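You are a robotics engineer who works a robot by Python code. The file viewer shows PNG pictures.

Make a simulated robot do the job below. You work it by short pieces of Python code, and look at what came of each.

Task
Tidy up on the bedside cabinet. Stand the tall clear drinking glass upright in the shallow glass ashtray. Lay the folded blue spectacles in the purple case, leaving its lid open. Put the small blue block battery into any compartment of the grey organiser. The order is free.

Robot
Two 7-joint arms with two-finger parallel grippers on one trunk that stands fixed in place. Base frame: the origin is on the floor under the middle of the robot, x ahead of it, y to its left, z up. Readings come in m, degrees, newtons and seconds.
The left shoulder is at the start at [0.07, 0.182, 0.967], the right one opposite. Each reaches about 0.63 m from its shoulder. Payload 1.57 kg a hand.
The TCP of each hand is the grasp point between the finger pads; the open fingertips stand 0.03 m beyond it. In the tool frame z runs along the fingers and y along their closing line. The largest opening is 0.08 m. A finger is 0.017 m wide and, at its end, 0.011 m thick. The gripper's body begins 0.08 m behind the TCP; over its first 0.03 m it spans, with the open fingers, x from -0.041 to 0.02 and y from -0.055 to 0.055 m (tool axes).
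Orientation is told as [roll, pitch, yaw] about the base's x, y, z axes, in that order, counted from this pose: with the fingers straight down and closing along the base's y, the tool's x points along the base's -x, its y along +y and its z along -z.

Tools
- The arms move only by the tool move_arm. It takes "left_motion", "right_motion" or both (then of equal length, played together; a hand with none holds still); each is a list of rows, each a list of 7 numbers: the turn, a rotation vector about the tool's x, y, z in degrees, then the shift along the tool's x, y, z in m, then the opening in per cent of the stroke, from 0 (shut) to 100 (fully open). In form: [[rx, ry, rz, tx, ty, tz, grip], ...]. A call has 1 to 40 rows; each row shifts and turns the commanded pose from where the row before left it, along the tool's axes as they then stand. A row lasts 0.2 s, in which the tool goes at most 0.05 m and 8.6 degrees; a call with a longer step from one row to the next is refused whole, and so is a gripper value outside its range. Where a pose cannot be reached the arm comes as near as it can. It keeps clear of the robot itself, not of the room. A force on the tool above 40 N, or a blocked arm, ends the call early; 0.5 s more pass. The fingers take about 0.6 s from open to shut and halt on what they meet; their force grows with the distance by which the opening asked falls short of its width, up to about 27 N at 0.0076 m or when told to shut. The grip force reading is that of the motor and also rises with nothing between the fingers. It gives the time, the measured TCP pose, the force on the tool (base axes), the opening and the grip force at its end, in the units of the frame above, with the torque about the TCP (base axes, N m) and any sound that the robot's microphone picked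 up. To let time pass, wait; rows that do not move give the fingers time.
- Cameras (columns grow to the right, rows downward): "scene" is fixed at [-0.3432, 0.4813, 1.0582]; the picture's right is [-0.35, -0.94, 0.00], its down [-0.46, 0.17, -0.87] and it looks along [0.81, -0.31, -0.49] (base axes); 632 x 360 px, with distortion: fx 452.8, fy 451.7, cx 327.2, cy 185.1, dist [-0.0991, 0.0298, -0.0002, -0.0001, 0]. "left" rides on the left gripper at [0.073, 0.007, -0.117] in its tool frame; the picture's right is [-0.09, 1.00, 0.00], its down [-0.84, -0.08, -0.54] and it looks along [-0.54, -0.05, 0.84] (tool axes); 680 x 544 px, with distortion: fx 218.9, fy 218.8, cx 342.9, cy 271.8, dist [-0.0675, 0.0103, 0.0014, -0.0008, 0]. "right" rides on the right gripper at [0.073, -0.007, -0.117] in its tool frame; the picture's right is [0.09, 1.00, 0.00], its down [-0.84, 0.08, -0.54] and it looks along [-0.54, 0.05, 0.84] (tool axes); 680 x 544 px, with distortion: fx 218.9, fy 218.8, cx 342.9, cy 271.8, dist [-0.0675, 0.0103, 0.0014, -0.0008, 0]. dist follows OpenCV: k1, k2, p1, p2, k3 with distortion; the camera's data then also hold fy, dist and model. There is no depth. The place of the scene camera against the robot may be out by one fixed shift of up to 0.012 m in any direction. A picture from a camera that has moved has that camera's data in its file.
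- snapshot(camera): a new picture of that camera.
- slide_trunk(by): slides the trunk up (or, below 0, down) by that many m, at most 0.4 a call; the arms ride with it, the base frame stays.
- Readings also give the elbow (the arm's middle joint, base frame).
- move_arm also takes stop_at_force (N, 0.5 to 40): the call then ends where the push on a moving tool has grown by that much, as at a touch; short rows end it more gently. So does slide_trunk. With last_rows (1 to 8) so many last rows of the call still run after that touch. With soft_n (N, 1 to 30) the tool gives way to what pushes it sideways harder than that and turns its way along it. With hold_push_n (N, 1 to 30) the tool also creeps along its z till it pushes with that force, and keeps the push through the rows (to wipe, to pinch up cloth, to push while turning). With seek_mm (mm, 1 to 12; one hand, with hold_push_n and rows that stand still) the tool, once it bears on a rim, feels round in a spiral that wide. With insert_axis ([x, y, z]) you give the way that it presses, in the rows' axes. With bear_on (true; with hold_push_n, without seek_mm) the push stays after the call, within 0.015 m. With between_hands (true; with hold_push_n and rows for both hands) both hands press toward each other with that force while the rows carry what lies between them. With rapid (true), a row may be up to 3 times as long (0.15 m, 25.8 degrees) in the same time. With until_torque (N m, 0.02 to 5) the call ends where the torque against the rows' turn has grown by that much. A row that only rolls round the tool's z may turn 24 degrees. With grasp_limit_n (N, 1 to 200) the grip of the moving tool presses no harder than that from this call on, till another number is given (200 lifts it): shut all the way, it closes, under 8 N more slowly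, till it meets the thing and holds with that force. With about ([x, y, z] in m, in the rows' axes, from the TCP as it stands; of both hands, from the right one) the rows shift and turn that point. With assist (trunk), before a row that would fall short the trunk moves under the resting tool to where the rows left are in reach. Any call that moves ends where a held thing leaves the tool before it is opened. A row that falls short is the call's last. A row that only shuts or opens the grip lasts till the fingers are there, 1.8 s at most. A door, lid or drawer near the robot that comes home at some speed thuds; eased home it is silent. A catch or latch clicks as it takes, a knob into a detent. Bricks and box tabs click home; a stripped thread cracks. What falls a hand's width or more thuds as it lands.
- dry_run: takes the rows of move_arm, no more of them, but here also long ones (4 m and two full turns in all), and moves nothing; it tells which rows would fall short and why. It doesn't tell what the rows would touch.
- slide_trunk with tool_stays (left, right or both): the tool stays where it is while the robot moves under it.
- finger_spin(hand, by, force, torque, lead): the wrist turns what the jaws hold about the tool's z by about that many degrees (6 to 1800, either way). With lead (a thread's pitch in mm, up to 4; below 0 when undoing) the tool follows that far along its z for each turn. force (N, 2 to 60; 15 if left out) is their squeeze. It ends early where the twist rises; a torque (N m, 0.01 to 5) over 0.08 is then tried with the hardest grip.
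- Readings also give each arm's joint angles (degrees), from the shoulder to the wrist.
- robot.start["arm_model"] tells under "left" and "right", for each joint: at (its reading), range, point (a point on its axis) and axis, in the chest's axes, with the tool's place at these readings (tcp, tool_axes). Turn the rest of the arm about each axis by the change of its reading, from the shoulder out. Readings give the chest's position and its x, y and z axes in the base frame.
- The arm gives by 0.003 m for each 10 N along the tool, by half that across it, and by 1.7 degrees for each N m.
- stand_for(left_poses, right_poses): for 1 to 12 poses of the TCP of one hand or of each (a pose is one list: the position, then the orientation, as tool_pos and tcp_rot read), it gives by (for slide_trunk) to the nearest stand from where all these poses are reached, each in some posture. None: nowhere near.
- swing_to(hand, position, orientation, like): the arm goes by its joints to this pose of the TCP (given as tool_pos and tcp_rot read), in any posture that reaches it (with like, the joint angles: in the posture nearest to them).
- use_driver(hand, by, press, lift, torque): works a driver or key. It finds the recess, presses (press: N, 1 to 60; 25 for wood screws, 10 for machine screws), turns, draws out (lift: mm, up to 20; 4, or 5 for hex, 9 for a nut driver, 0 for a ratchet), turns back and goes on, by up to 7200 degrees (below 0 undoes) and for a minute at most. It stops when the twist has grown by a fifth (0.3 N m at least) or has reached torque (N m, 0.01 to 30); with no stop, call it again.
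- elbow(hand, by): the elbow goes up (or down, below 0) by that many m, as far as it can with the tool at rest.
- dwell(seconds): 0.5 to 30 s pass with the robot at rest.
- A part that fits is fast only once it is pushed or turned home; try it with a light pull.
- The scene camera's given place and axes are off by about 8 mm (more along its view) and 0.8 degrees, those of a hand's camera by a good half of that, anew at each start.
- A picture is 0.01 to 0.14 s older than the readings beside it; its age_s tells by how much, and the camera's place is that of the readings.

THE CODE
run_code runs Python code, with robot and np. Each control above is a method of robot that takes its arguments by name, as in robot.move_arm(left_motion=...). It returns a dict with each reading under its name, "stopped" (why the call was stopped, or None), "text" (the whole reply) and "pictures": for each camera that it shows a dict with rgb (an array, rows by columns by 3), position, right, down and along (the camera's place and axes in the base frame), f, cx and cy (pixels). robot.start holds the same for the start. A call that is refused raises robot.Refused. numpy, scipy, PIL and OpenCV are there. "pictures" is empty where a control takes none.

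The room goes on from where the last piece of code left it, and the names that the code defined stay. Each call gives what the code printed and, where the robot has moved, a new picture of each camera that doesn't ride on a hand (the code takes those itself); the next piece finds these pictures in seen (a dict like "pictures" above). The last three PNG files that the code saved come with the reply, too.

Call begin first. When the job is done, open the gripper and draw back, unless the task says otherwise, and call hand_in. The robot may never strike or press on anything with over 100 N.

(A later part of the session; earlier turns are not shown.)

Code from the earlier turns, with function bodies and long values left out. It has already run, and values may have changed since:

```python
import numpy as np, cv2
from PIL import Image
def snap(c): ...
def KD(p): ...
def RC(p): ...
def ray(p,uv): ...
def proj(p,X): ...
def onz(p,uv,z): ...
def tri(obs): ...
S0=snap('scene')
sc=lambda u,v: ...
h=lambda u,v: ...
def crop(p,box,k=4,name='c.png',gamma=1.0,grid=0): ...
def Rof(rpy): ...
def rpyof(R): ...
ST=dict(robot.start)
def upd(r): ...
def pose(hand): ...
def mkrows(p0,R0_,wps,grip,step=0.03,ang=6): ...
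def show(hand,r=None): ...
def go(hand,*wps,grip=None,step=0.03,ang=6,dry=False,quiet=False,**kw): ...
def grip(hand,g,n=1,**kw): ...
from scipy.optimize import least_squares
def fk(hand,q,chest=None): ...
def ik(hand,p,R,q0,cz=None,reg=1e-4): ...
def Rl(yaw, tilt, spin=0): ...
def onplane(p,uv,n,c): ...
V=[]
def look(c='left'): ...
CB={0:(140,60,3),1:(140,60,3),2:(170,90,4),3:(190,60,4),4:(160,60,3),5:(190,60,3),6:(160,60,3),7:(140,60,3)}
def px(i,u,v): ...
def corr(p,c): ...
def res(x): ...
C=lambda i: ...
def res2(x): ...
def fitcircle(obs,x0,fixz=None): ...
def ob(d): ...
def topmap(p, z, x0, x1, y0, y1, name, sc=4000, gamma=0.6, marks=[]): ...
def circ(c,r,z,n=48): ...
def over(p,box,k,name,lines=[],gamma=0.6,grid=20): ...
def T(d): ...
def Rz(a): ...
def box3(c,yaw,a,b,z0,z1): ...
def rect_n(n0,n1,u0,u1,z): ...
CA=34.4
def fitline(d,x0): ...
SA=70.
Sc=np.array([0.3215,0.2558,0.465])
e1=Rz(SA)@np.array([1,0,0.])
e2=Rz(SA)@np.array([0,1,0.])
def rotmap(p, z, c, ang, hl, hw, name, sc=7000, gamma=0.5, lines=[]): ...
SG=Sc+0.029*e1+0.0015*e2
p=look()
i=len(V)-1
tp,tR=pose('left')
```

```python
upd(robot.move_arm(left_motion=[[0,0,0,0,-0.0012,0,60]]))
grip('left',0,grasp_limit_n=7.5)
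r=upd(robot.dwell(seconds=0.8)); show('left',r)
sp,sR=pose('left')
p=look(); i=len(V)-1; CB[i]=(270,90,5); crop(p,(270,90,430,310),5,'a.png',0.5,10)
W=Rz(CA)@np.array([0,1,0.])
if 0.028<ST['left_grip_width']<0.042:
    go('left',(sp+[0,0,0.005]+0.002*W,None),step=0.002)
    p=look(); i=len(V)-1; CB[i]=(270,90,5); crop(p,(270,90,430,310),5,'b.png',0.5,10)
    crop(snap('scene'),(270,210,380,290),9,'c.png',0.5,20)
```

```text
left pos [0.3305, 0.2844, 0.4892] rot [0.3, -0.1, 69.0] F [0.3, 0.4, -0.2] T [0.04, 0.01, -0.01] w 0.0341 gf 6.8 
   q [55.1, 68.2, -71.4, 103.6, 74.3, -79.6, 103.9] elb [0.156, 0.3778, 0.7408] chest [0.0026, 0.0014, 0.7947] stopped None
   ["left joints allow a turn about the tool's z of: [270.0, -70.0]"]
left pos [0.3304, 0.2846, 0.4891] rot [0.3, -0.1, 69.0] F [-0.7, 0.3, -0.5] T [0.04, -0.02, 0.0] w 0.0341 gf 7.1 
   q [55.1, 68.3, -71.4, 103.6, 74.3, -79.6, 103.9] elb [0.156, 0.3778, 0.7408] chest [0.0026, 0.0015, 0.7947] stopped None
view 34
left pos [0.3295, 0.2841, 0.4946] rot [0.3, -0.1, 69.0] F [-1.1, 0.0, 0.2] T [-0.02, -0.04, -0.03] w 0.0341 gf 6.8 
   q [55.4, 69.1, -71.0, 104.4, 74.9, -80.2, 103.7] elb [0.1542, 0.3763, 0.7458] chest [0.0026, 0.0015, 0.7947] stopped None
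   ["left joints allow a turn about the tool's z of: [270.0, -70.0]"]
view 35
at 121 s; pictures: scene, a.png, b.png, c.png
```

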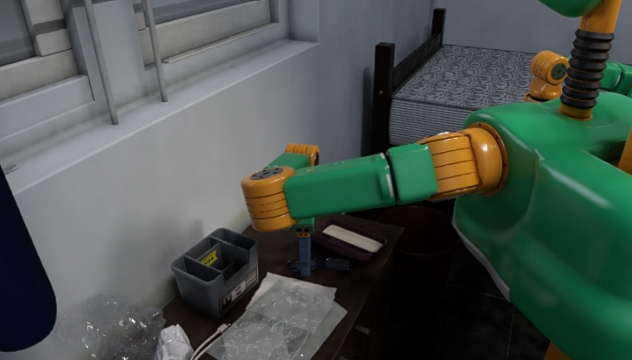

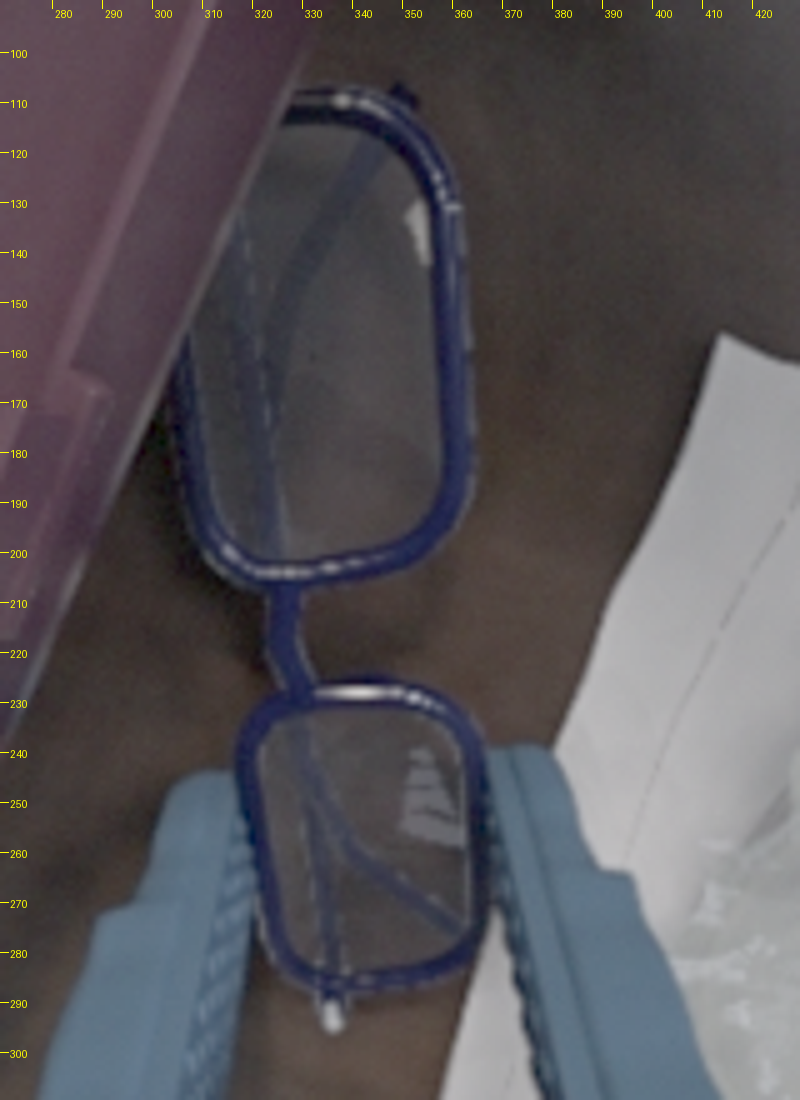

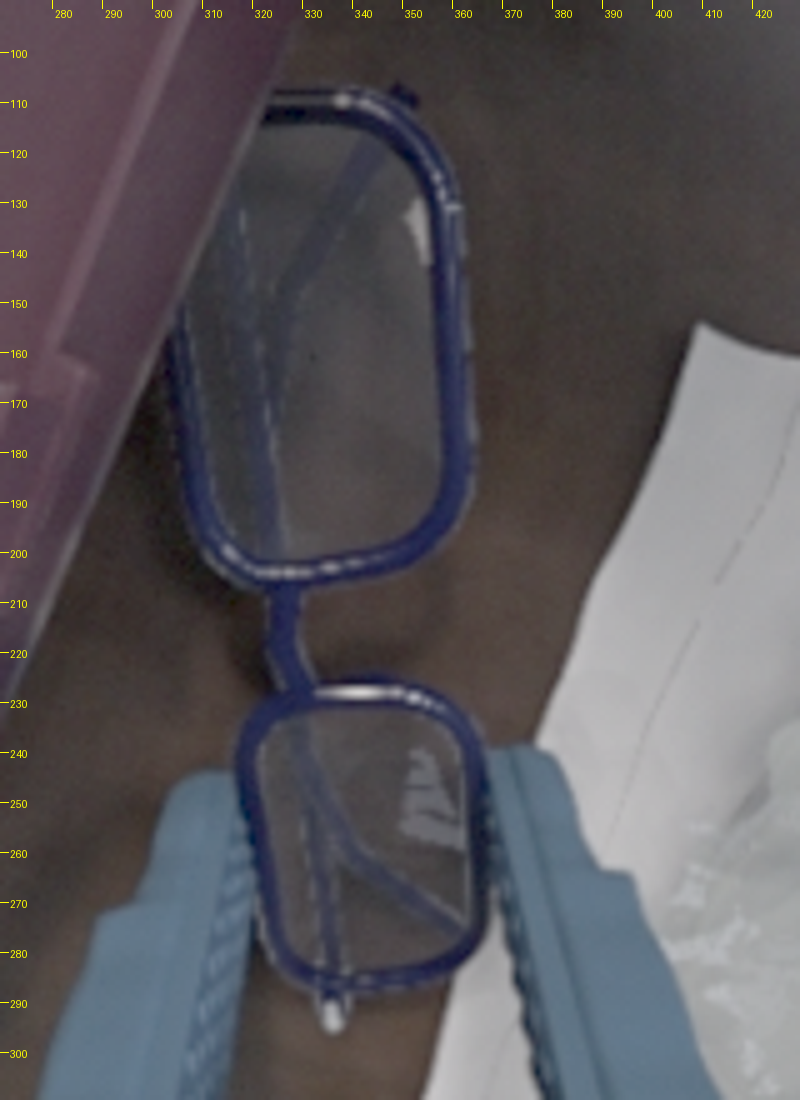

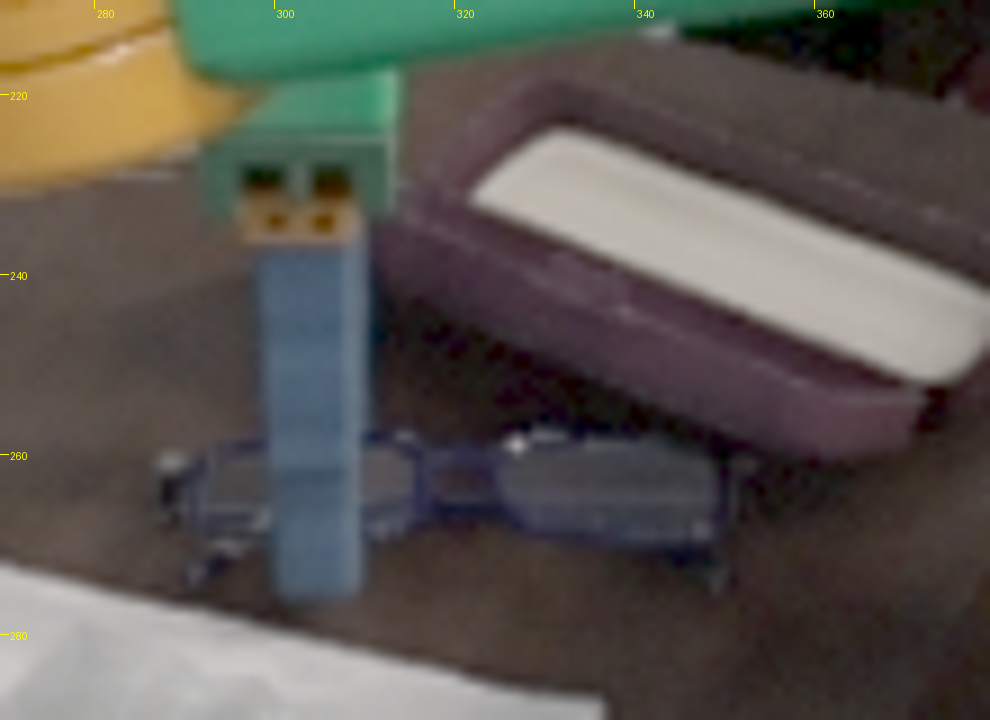

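```python
go('left',(sp+[0,0,0.009]+0.014*W,None),(sp+[0,0,0.016]+0.028*W,None),step=0.004)
p=look(); i=len(V)-1; CB[i]=(270,90,5); crop(p,(270,90,430,310),5,'a.png',0.5,10)
crop(snap('scene'),(250,210,380,300),8,'c.png',0.5,20)
```

```text
left pos [0.3139, 0.3103, 0.5058] rot [0.3, -0.1, 69.0] F [0.7, -0.7, -1.1] T [0.02, 0.0, 0.03] w 0.0341 gf 6.8 
   q [54.8, 76.2, -69.8, 107.2, 77.9, -79.2, 99.8] elb [0.1337, 0.3901, 0.7598] chest [0.0025, 0.0016, 0.7947] stopped None
   ["left joints allow a turn about the tool's z of: [270.0, -70.0]"]
view 36
at 123 s; pictures: scene, a.png, c.png
```

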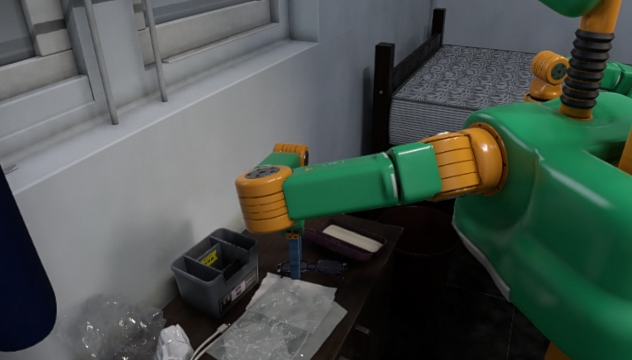

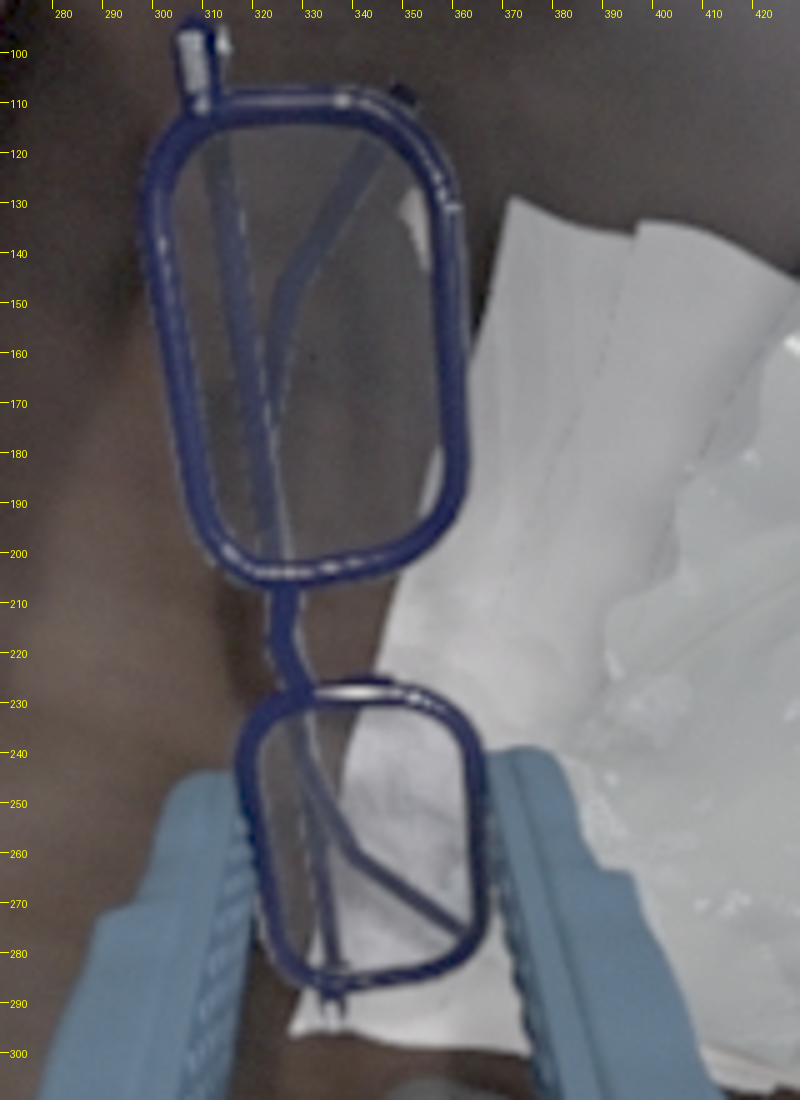

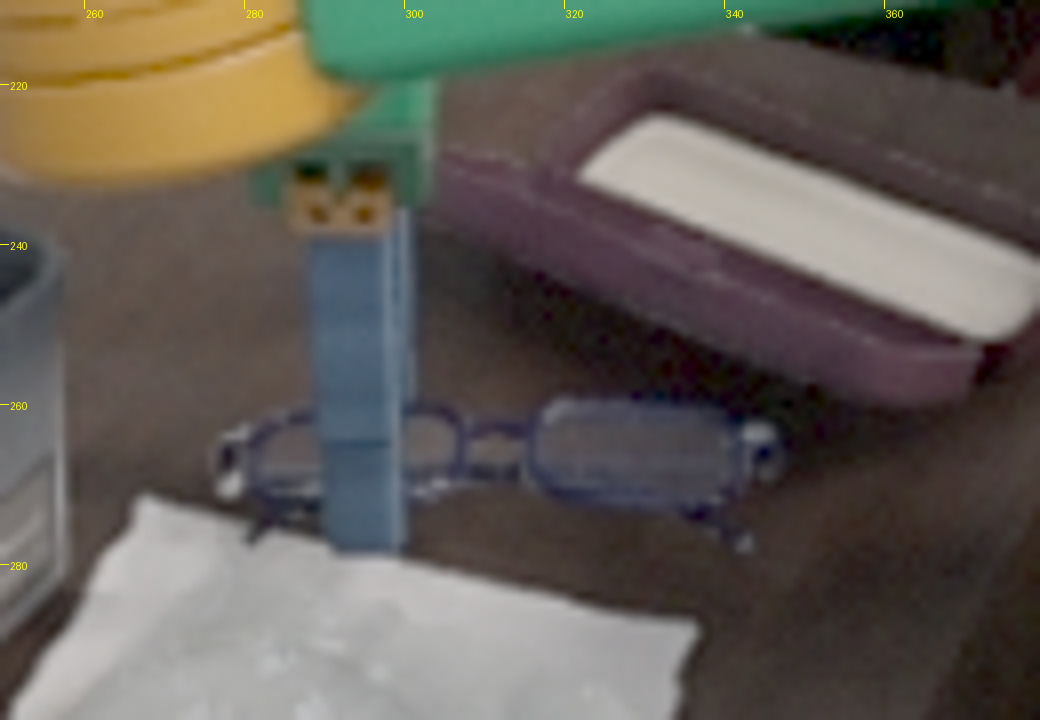

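```python
tp,tR=pose('left'); zf=tp[2]-(0.4891-0.464)
pts={k:tR.T@(onz(C(36),px(36,*uv),zf)-tp) for k,uv in {'endR':(192,18),'endL':(334,1030),'topR':(150,290),'botR':(470,330),'topL':(247,860),'botL':(490,830)}.items()}
print(pts)
sx=(pts['endR'][0]+pts['endL'][0])/2; sy=np.mean([pts[k][1] for k in('topR','botR','topL','botL')]); print(sx,sy,pts['endR'][0]-pts['endL'][0])
CC=Rz(CA)@np.array([0.4145,-0.0893,0]); RCs=Rl(CA,0)
PT=CC-RCs@np.array([sx,sy,0]); print(PT)
go('left',([tp[0],tp[1],0.565],None),step=0.012,quiet=True)
go('left',([PT[0],PT[1],0.565],RCs),step=0.012,ang=3,quiet=True)
go('left',([PT[0],PT[1],0.53],RCs),step=0.008)
p=look(); i=len(V)-1; CB[i]=(250,70,5); crop(p,(250,70,440,310),5,'a.png',0.5,10)
rotmap(C(i),.471,CC,CA,.09,.05,'b.png')
print(Rz(-CA)@(pose('left')[0]-CC))
```

```text
{'endR': array([ 0.0992, -0.0099,  0.0249]), 'endL': array([-0.0369, -0.0097,  0.0251]), 'topR': array([ 0.074 , -0.0191,  0.0249]), 'botR': array([0.0662, 0.0176, 0.0251]), 'topL': array([-0.0029, -0.0192,  0.025 ]), 'botL': array([-0.0013,  0.0175,  0.0252])}
0.03118038284020536 -0.0008000114144736436 0.13607162295162217
[0.4177 0.1788 0.    ]
left pos [0.4185, 0.1789, 0.5275] rot [-0.4, -0.2, 34.2] F [-0.2, -0.2, 0.4] T [0.02, -0.02, 0.01] w 0.0341 gf 7.4 
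   q [68.1, 36.4, -70.7, 80.4, 71.6, -92.2, 74.7] elb [0.2498, 0.2957, 0.735] chest [0.0031, -0.0001, 0.8] stopped None
   ["left joints allow a turn about the tool's z of: [240.0, -100.0]"]
view 37
[0.0319 0.0005 0.5275]
at 129 s; pictures: scene, a.png, b.png
```

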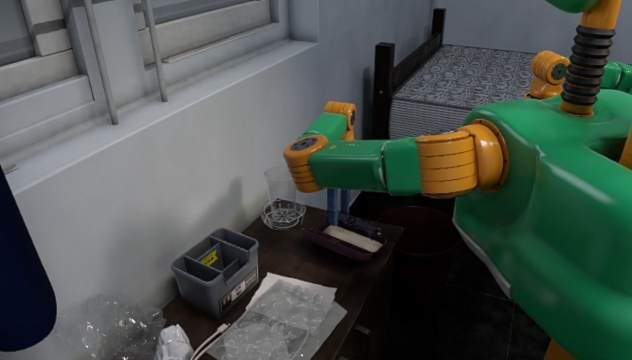

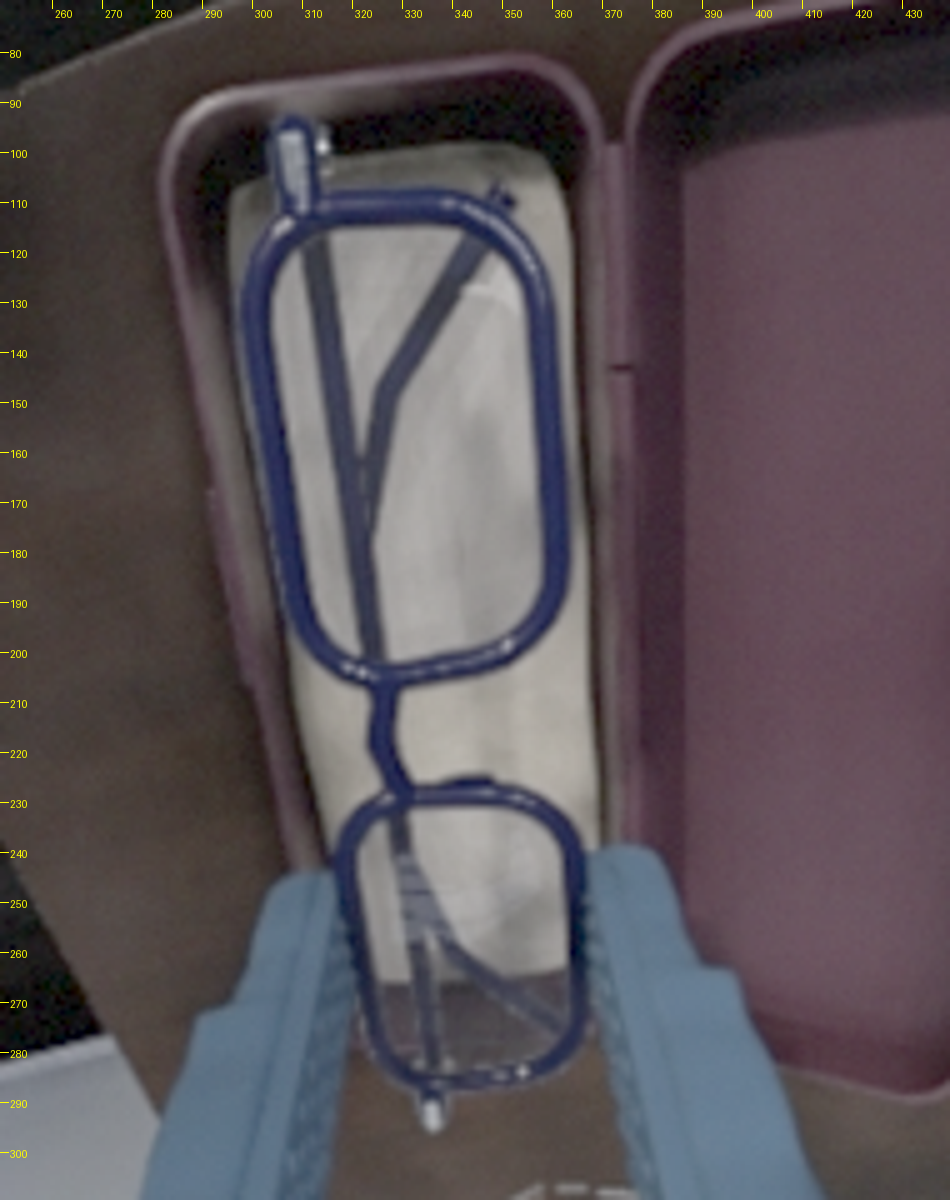

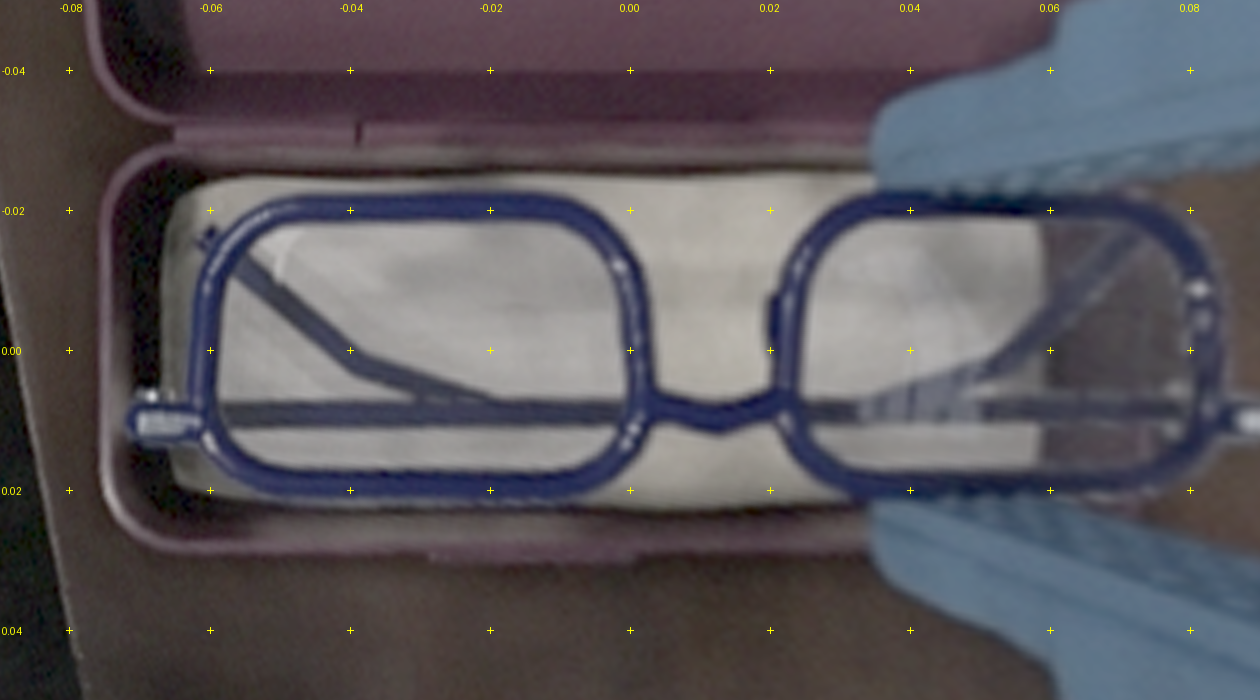

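```python
go('left',([PT[0],PT[1],0.505],RCs),step=0.003,stop_at_force=2)
p=look(); i=len(V)-1; CB[i]=(250,70,5); crop(p,(250,70,440,310),5,'a.png',0.5,10)
rotmap(C(i),.474,CC,CA,.09,.05,'b.png')
print(Rz(-CA)@(pose('left')[0]-CC))
crop(snap('scene'),(290,190,410,280),8,'c.png',0.5,20)
```

```text
left pos [0.4172, 0.177, 0.5051] rot [0.1, 0.2, 34.0] F [-0.1, -0.4, 0.0] T [0.06, -0.02, -0.01] w 0.0341 gf 7.6 
   q [65.7, 35.0, -71.7, 77.4, 69.9, -89.3, 73.5] elb [0.2462, 0.2873, 0.7262] chest [0.0031, -0.0001, 0.8] stopped None
   ["left joints allow a turn about the tool's z of: [240.0, -100.0]"]
view 38
[ 0.0297 -0.0004  0.5051]
at 132 s; pictures: scene, a.png, b.png, c.png
```

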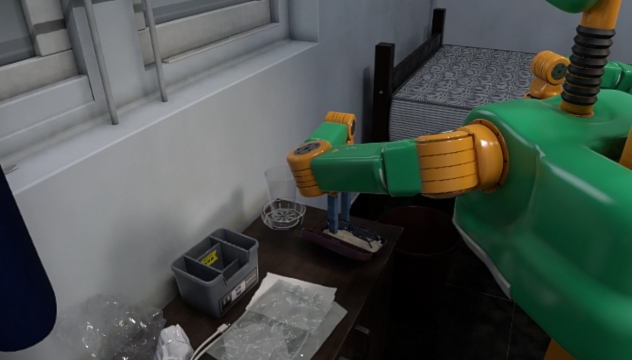

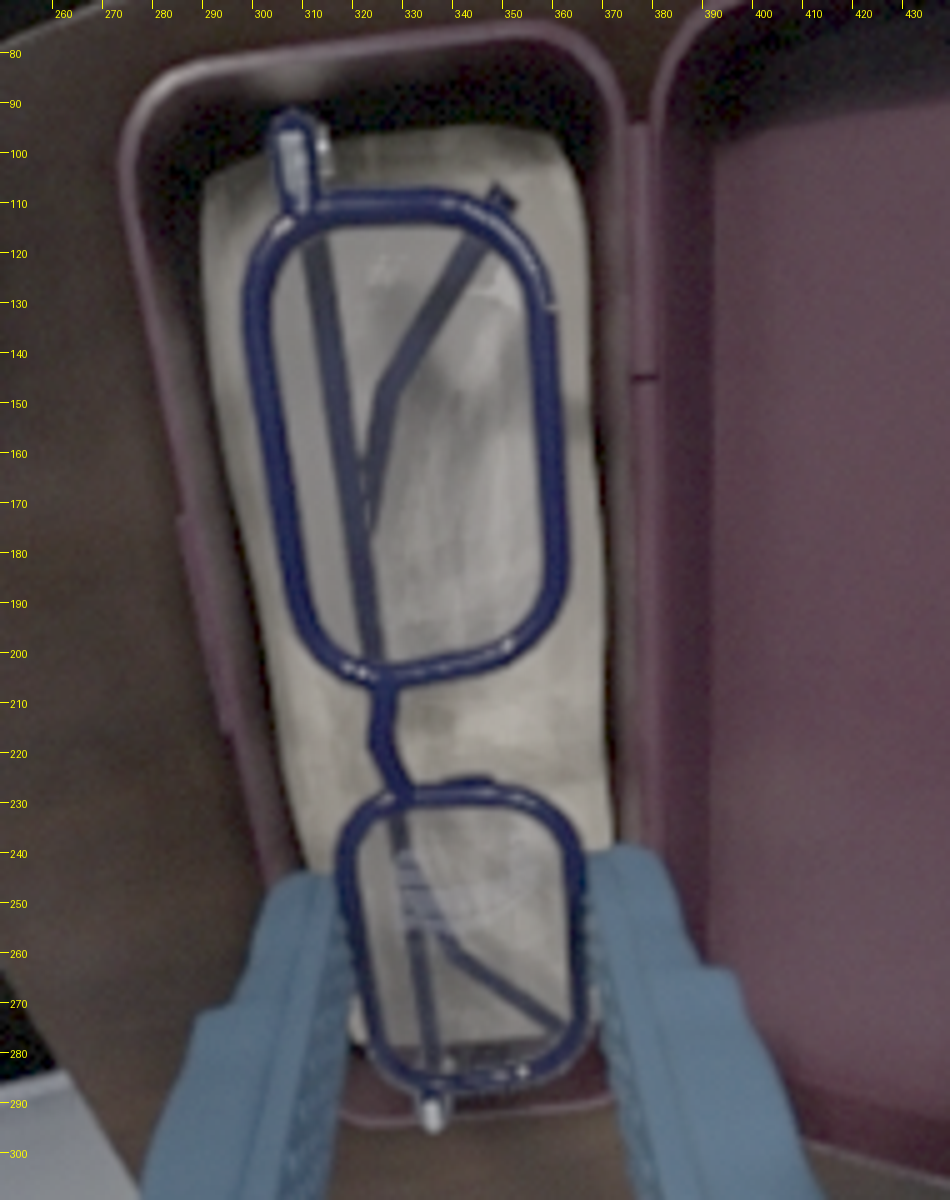

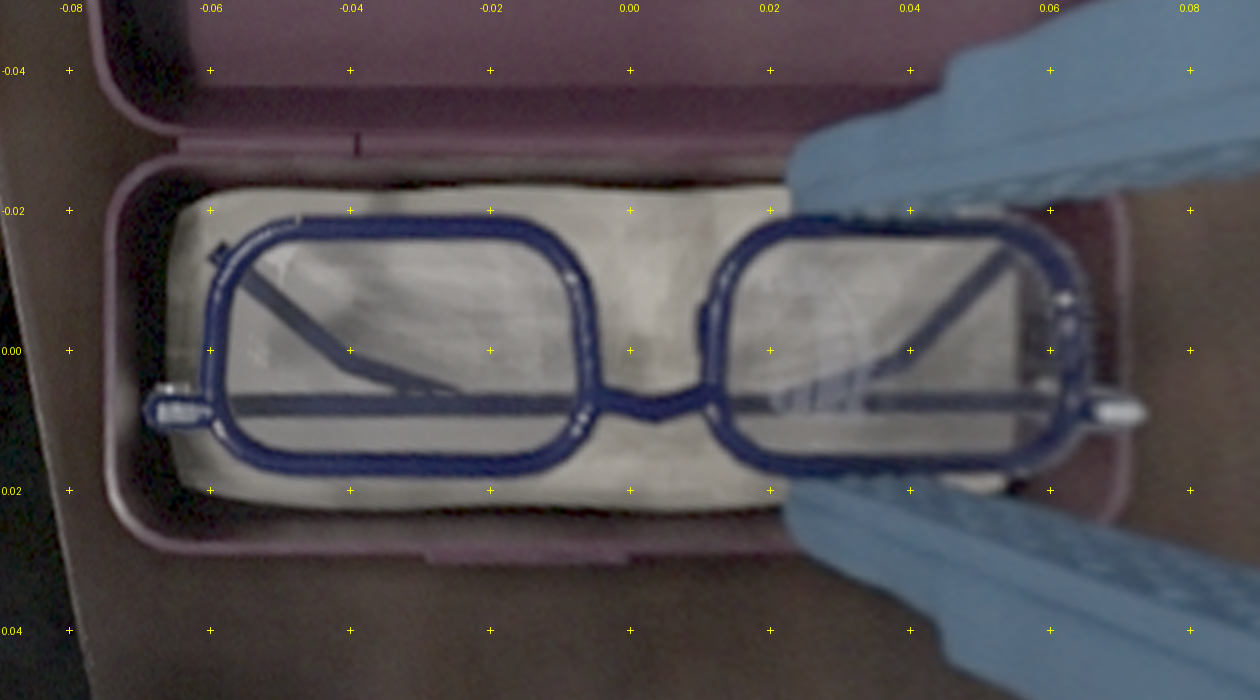

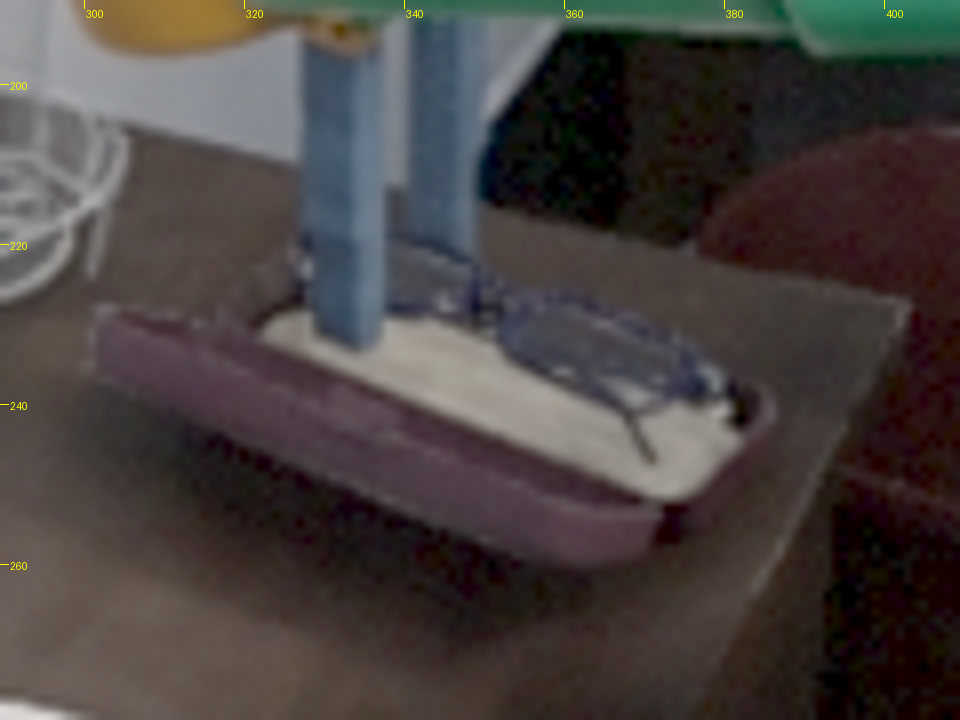

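```python
rows=[[0,0,0,0.0015,-0.0005,0,0]]+[[0,0,0,0,0,0.001,0]]*10
r=upd(robot.move_arm(left_motion=rows,stop_at_force=2)); show('left',r)
r=upd(robot.dwell(seconds=0.8)); show('left',r)
p=look(); i=len(V)-1; CB[i]=(250,60,5); crop(p,(250,60,440,310),5,'a.png',0.5,10)
print(Rz(-CA)@(pose('left')[0]-CC))
crop(snap('scene'),(290,190,410,280),8,'c.png',0.5,20)
```

```text
left pos [0.4158, 0.1768, 0.4988] rot [0.1, 0.2, 34.0] F [0.8, -0.1, 1.0] T [0.02, 0.01, -0.01] w 0.0341 gf 7.7 
   q [67.3, 35.6, -75.5, 78.1, 71.9, -87.2, 74.7] elb [0.2501, 0.2914, 0.7256] chest [0.0015, -0.0002, 0.7947] stopped stopped in row 11 (left hand): the force on the tool changed by as much as was asked; the commanded pose now lies on the row's line, as far along as the tool got
   ["left joints allow a turn about the tool's z of: [240.0, -100.0]", "stopped in row 11 (left hand): the force on the tool changed by as much as was asked; the commanded pose now lies on the row's line, as far along as the tool got"]
left pos [0.4158, 0.1768, 0.4988] rot [0.1, 0.1, 34.1] F [0.4, -0.7, 1.8] T [0.03, 0.01, -0.02] w 0.0341 gf 6.9 
   q [67.3, 35.6, -75.5, 78.1, 71.9, -87.2, 74.7] elb [0.2476, 0.2888, 0.7293] chest [0.0016, -0.0002, 0.7947] stopped None
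view 39
[0.0285 0.0003 0.4988]
at 135 s; pictures: scene, a.png, c.png
```

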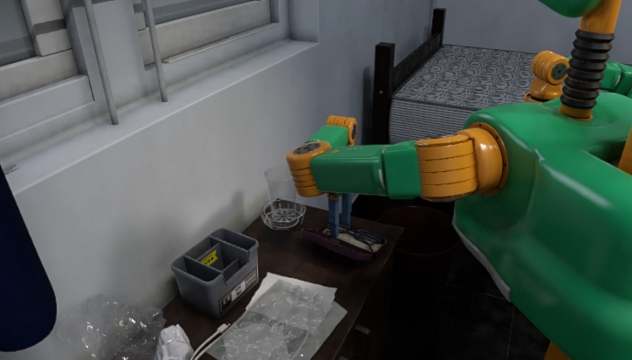

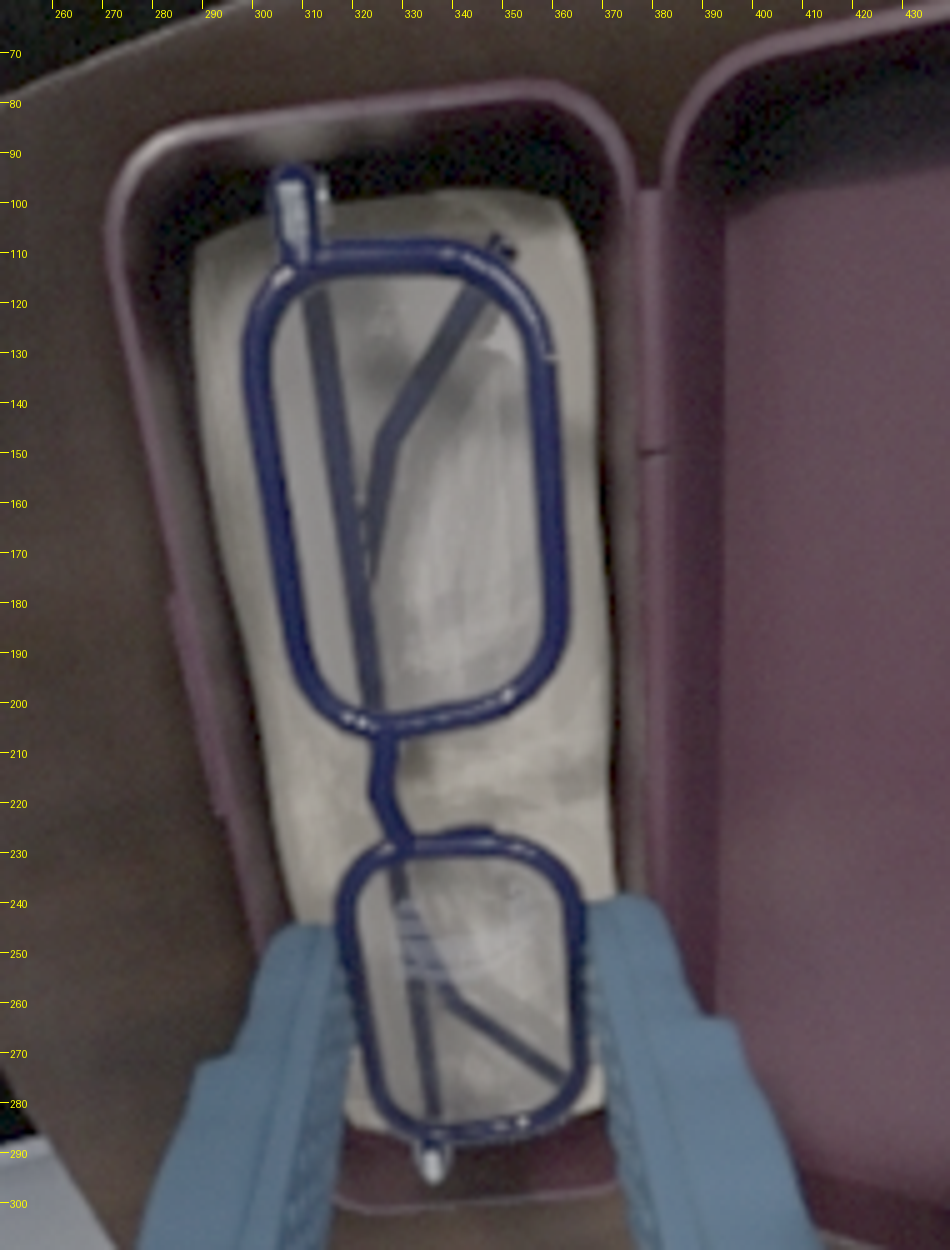

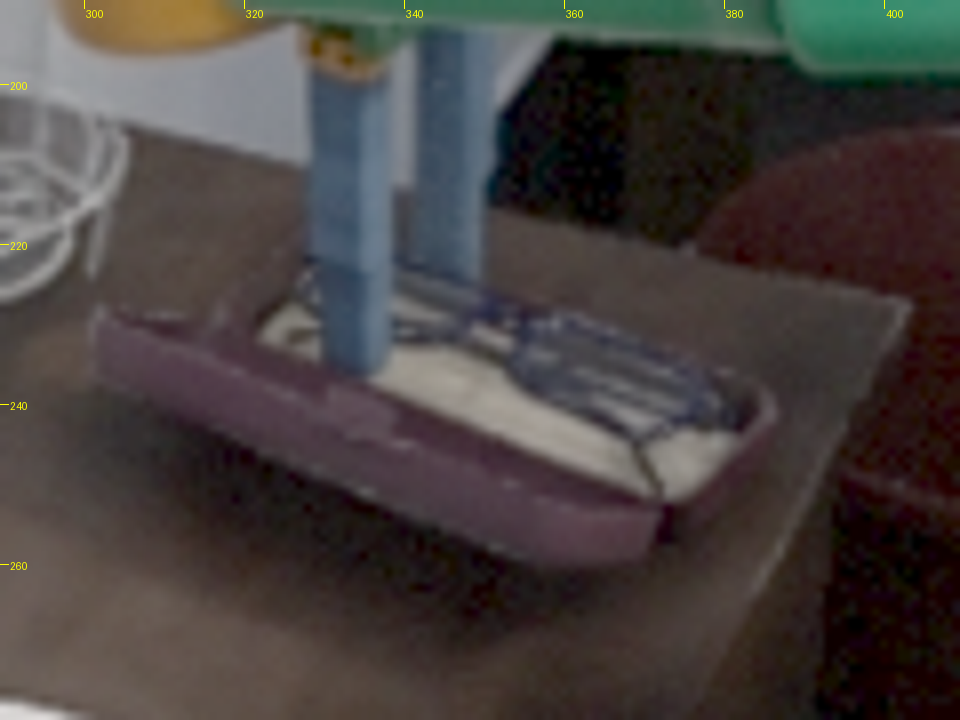

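```python
r=upd(robot.move_arm(left_motion=[[0,0,0,0,0,-0.0018,0],[0,0,0,0,0,0,0],[0,0,0,0,0,0,0]])); show('left',r)
grip('left',52,n=3)
r=upd(robot.dwell(seconds=0.8))
p=look(); crop(p,(250,60,440,310),4,'a.png',0.5,10)
tp,tR=pose('left')
go('left',(tp+[0,0,0.06],None),step=0.008)
go('left',(tp+[0.015,0.01,0.085],None),grip=100,grasp_limit_n=200)
p=look(); i=len(V)-1; CB[i]=(250,70,5); crop(p,(250,70,440,290),5,'b.png',0.5,10)
crop(snap('scene'),(290,190,410,280),8,'c.png',0.5,20)
```

```text
left pos [0.4161, 0.1772, 0.5008] rot [0.1, 0.1, 34.1] F [0.2, 1.4, 0.4] T [0.0, -0.03, 0.01] w 0.0341 gf 7.5 
   q [67.6, 35.6, -75.3, 78.0, 72.1, -87.4, 74.7] elb [0.248, 0.2909, 0.7272] chest [0.0017, -0.0001, 0.7947] stopped None
   ["left joints allow a turn about the tool's z of: [240.0, -100.0]"]
left pos [0.4168, 0.1762, 0.5002] rot [0.1, 0.2, 34.1] F [-0.3, -0.3, 0.2] T [0.05, -0.01, -0.01] w 0.0413 gf 0.0 
   q [67.6, 35.4, -75.3, 77.9, 72.1, -87.6, 74.7] elb [0.2468, 0.2897, 0.7284] chest [0.0017, -0.0001, 0.7947] stopped None
   ["left joints allow a turn about the tool's z of: [240.0, -100.0]"]
view 40
left pos [0.4158, 0.1772, 0.5616] rot [0.0, 0.2, 34.1] F [0.0, -0.6, -0.1] T [-0.03, 0.02, -0.05] w 0.0413 gf 0.2 
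   q [74.7, 37.0, -71.4, 82.1, 76.6, -97.3, 76.4] elb [0.2497, 0.2957, 0.7506] chest [0.0016, -0.0001, 0.7947] stopped None
   ["left joints allow a turn about the tool's z of: [250.0, -100.0]"]
left pos [0.4327, 0.1878, 0.5871] rot [0.1, 0.3, 34.1] F [-0.2, -0.1, 1.1] T [0.05, -0.02, 0.02] w 0.08 gf 0.0 
   q [79.0, 34.8, -70.2, 74.5, 77.6, -100.4, 71.1] elb [0.2615, 0.289, 0.7625] chest [0.0017, -0.0001, 0.7947] stopped None
   ["left joints allow a turn about the tool's z of: [240.0, -100.0]"]
view 41
at 142 s; pictures: scene, a.png, b.png, c.png
```

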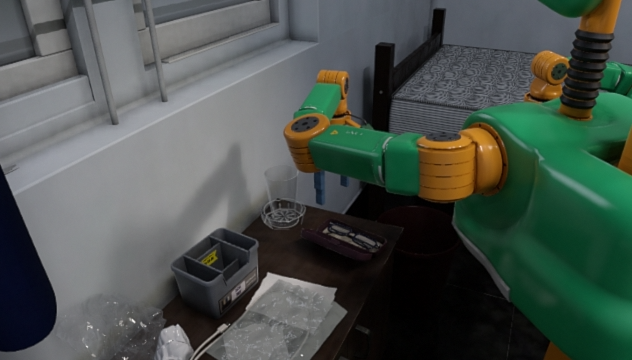

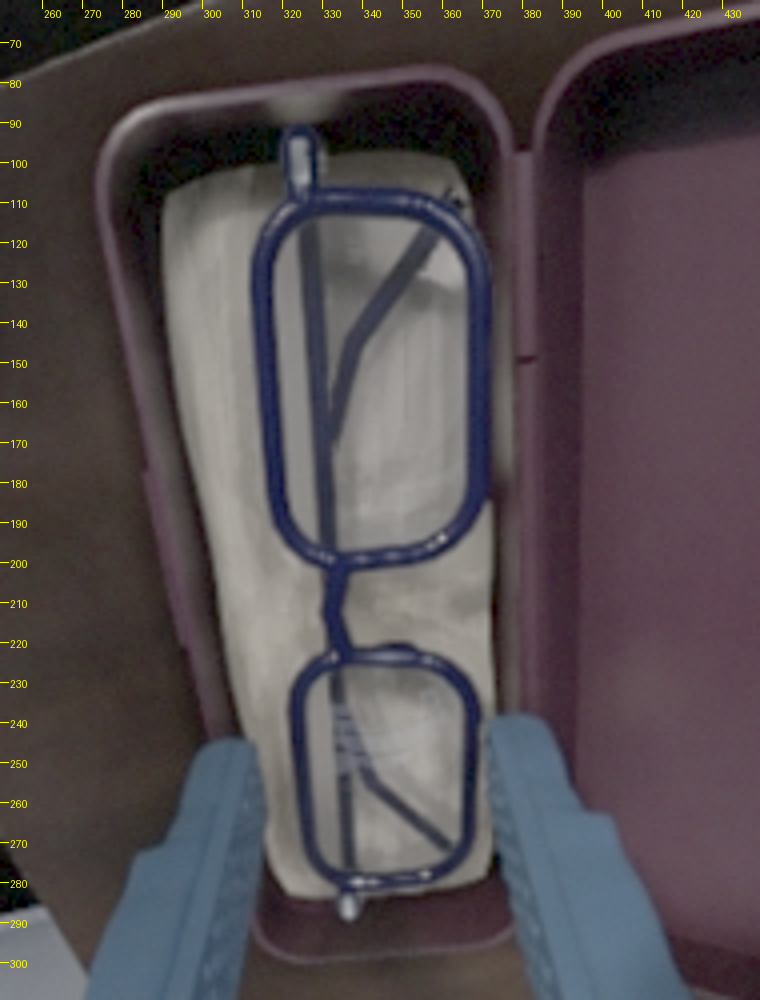

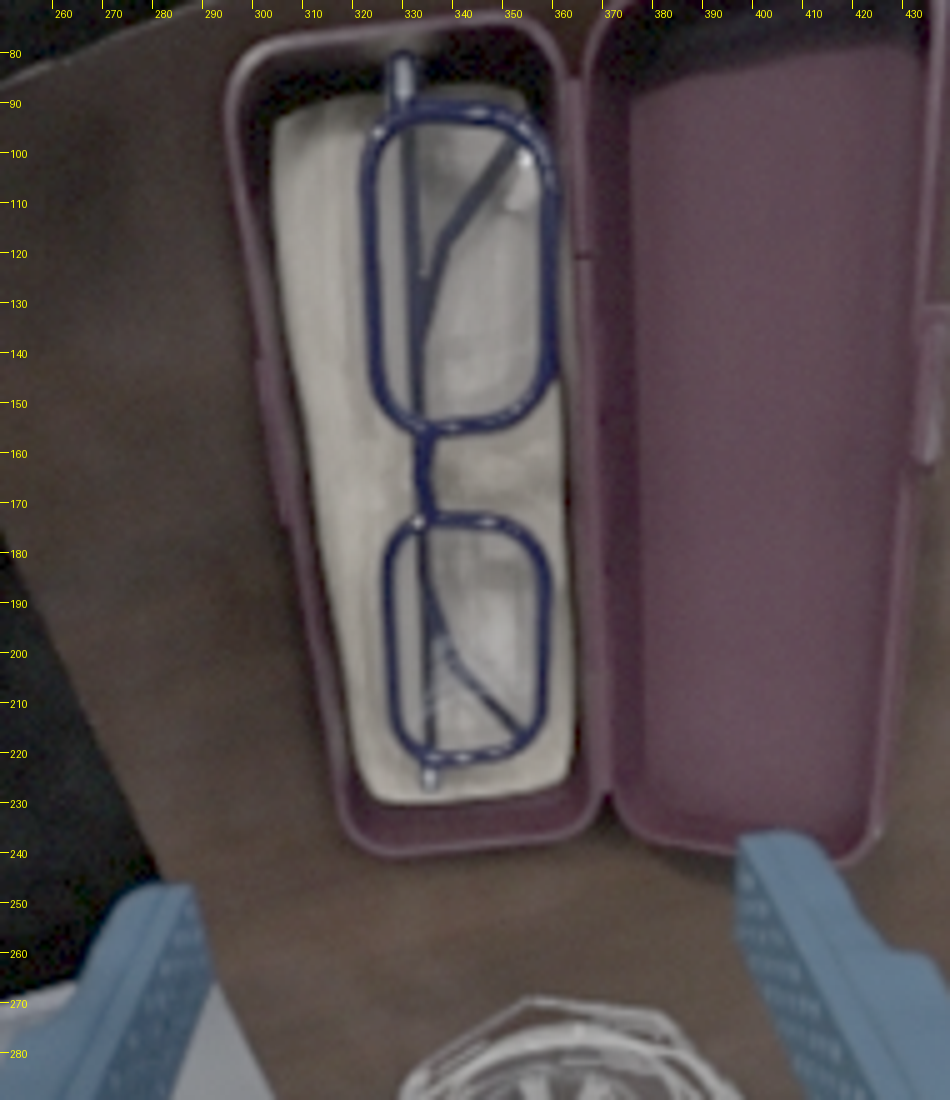

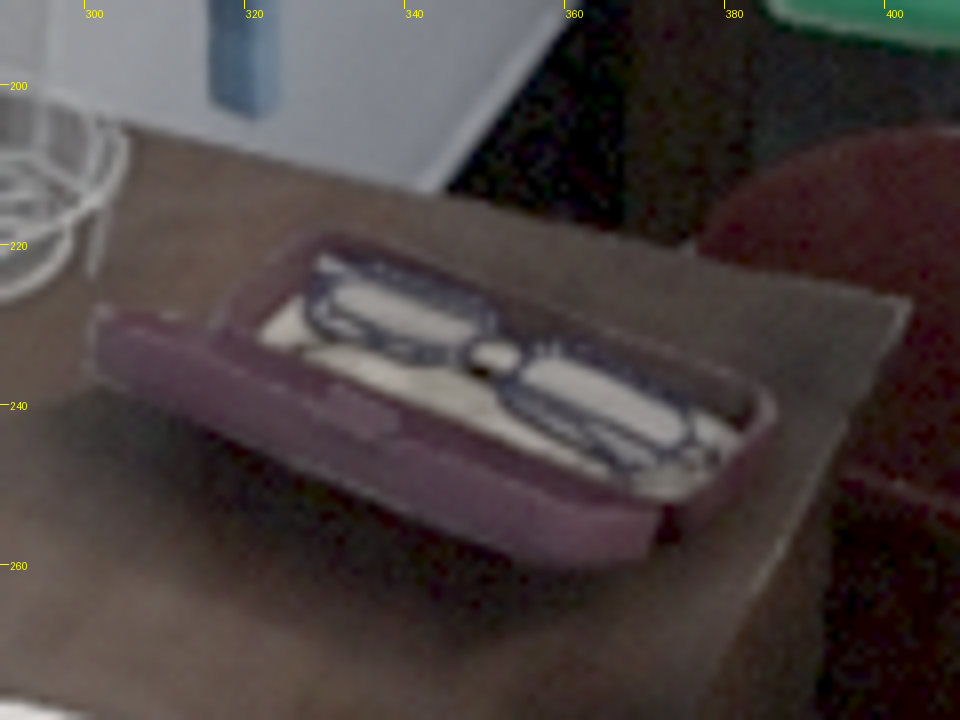

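```python
go('left',([0.41,0.15,0.60],Rl(-45,3)))
p=look(); i1=len(V)-1; CB[i1]=(240,90,5); crop(p,(240,90,480,250),5,'a.png',0.5,10)
go('left',([0.37,0.27,0.66],Rl(10,5)),([0.345,0.42,0.66],Rl(38,3)))
p=look(); crop(p,(90,30,450,300),4,'b.png',0.55,20)
go('left',([0.27,0.28,0.68],Rl(10,5)))
r=upd(robot.slide_trunk(by=0.15)); show('left',r)
r=upd(robot.dwell(seconds=3))
S2=snap('scene')
a=crop(S0,(40,160,430,360),3,'c.png',0.55,20); b=crop(S2,(40,160,430,360),3,'c.png',0.55,20)
im=Image.new('RGB',(a.width,a.height*2)); im.paste(a,(0,0)); im.paste(b,(0,a.height)); im.save('c.png')
```

```text
left pos [0.4094, 0.148, 0.5969] rot [0.1, -3.2, -44.8] F [0.4, -0.4, -0.2] T [-0.02, 0.01, 0.03] w 0.08 gf 0.1 
   q [79.6, 36.6, -72.0, 89.3, 80.9, -98.3, 5.5] elb [0.2534, 0.294, 0.7686] chest [0.0009, 0.0004, 0.7972] stopped None
   ["left joints allow a turn about the tool's z of: [170.0, -170.0]"]
view 42
left pos [0.3462, 0.4216, 0.6626] rot [0.0, -2.9, 38.2] F [0.1, 0.0, -0.1] T [0.02, 0.01, -0.03] w 0.08 gf 0.1 
   q [83.0, 74.2, -59.5, 75.3, 79.6, -110.0, 36.3] elb [0.1483, 0.3876, 0.8002] chest [0.0019, 0.0009, 0.7982] stopped None
   ["left joints allow a turn about the tool's z of: [200.0, -130.0]"]
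view 43
left pos [0.2684, 0.2782, 0.6802] rot [0.6, -4.9, 10.1] F [0.7, -0.4, -0.2] T [-0.03, 0.01, -0.01] w 0.08 gf 0.1 
   q [81.7, 83.3, -52.5, 129.0, 103.7, -110.9, 57.5] elb [0.1158, 0.3998, 0.8052] chest [0.0015, 0.0005, 0.7982] stopped None
   ["left joints allow a turn about the tool's z of: [230.0, -110.0]"]
left pos [0.2686, 0.2774, 0.8292] rot [0.5, -4.6, 10.2] F [0.5, 0.1, -1.3] T [0.02, 0.03, -0.02] w 0.08 gf 0.0 
   q [84.2, 83.4, -55.3, 128.6, 104.0, -110.5, 57.3] elb [0.116, 0.3969, 0.9568] chest [0.0015, 0.0004, 0.9476] stopped None
at 161 s; pictures: scene, a.png, b.png, c.png
```

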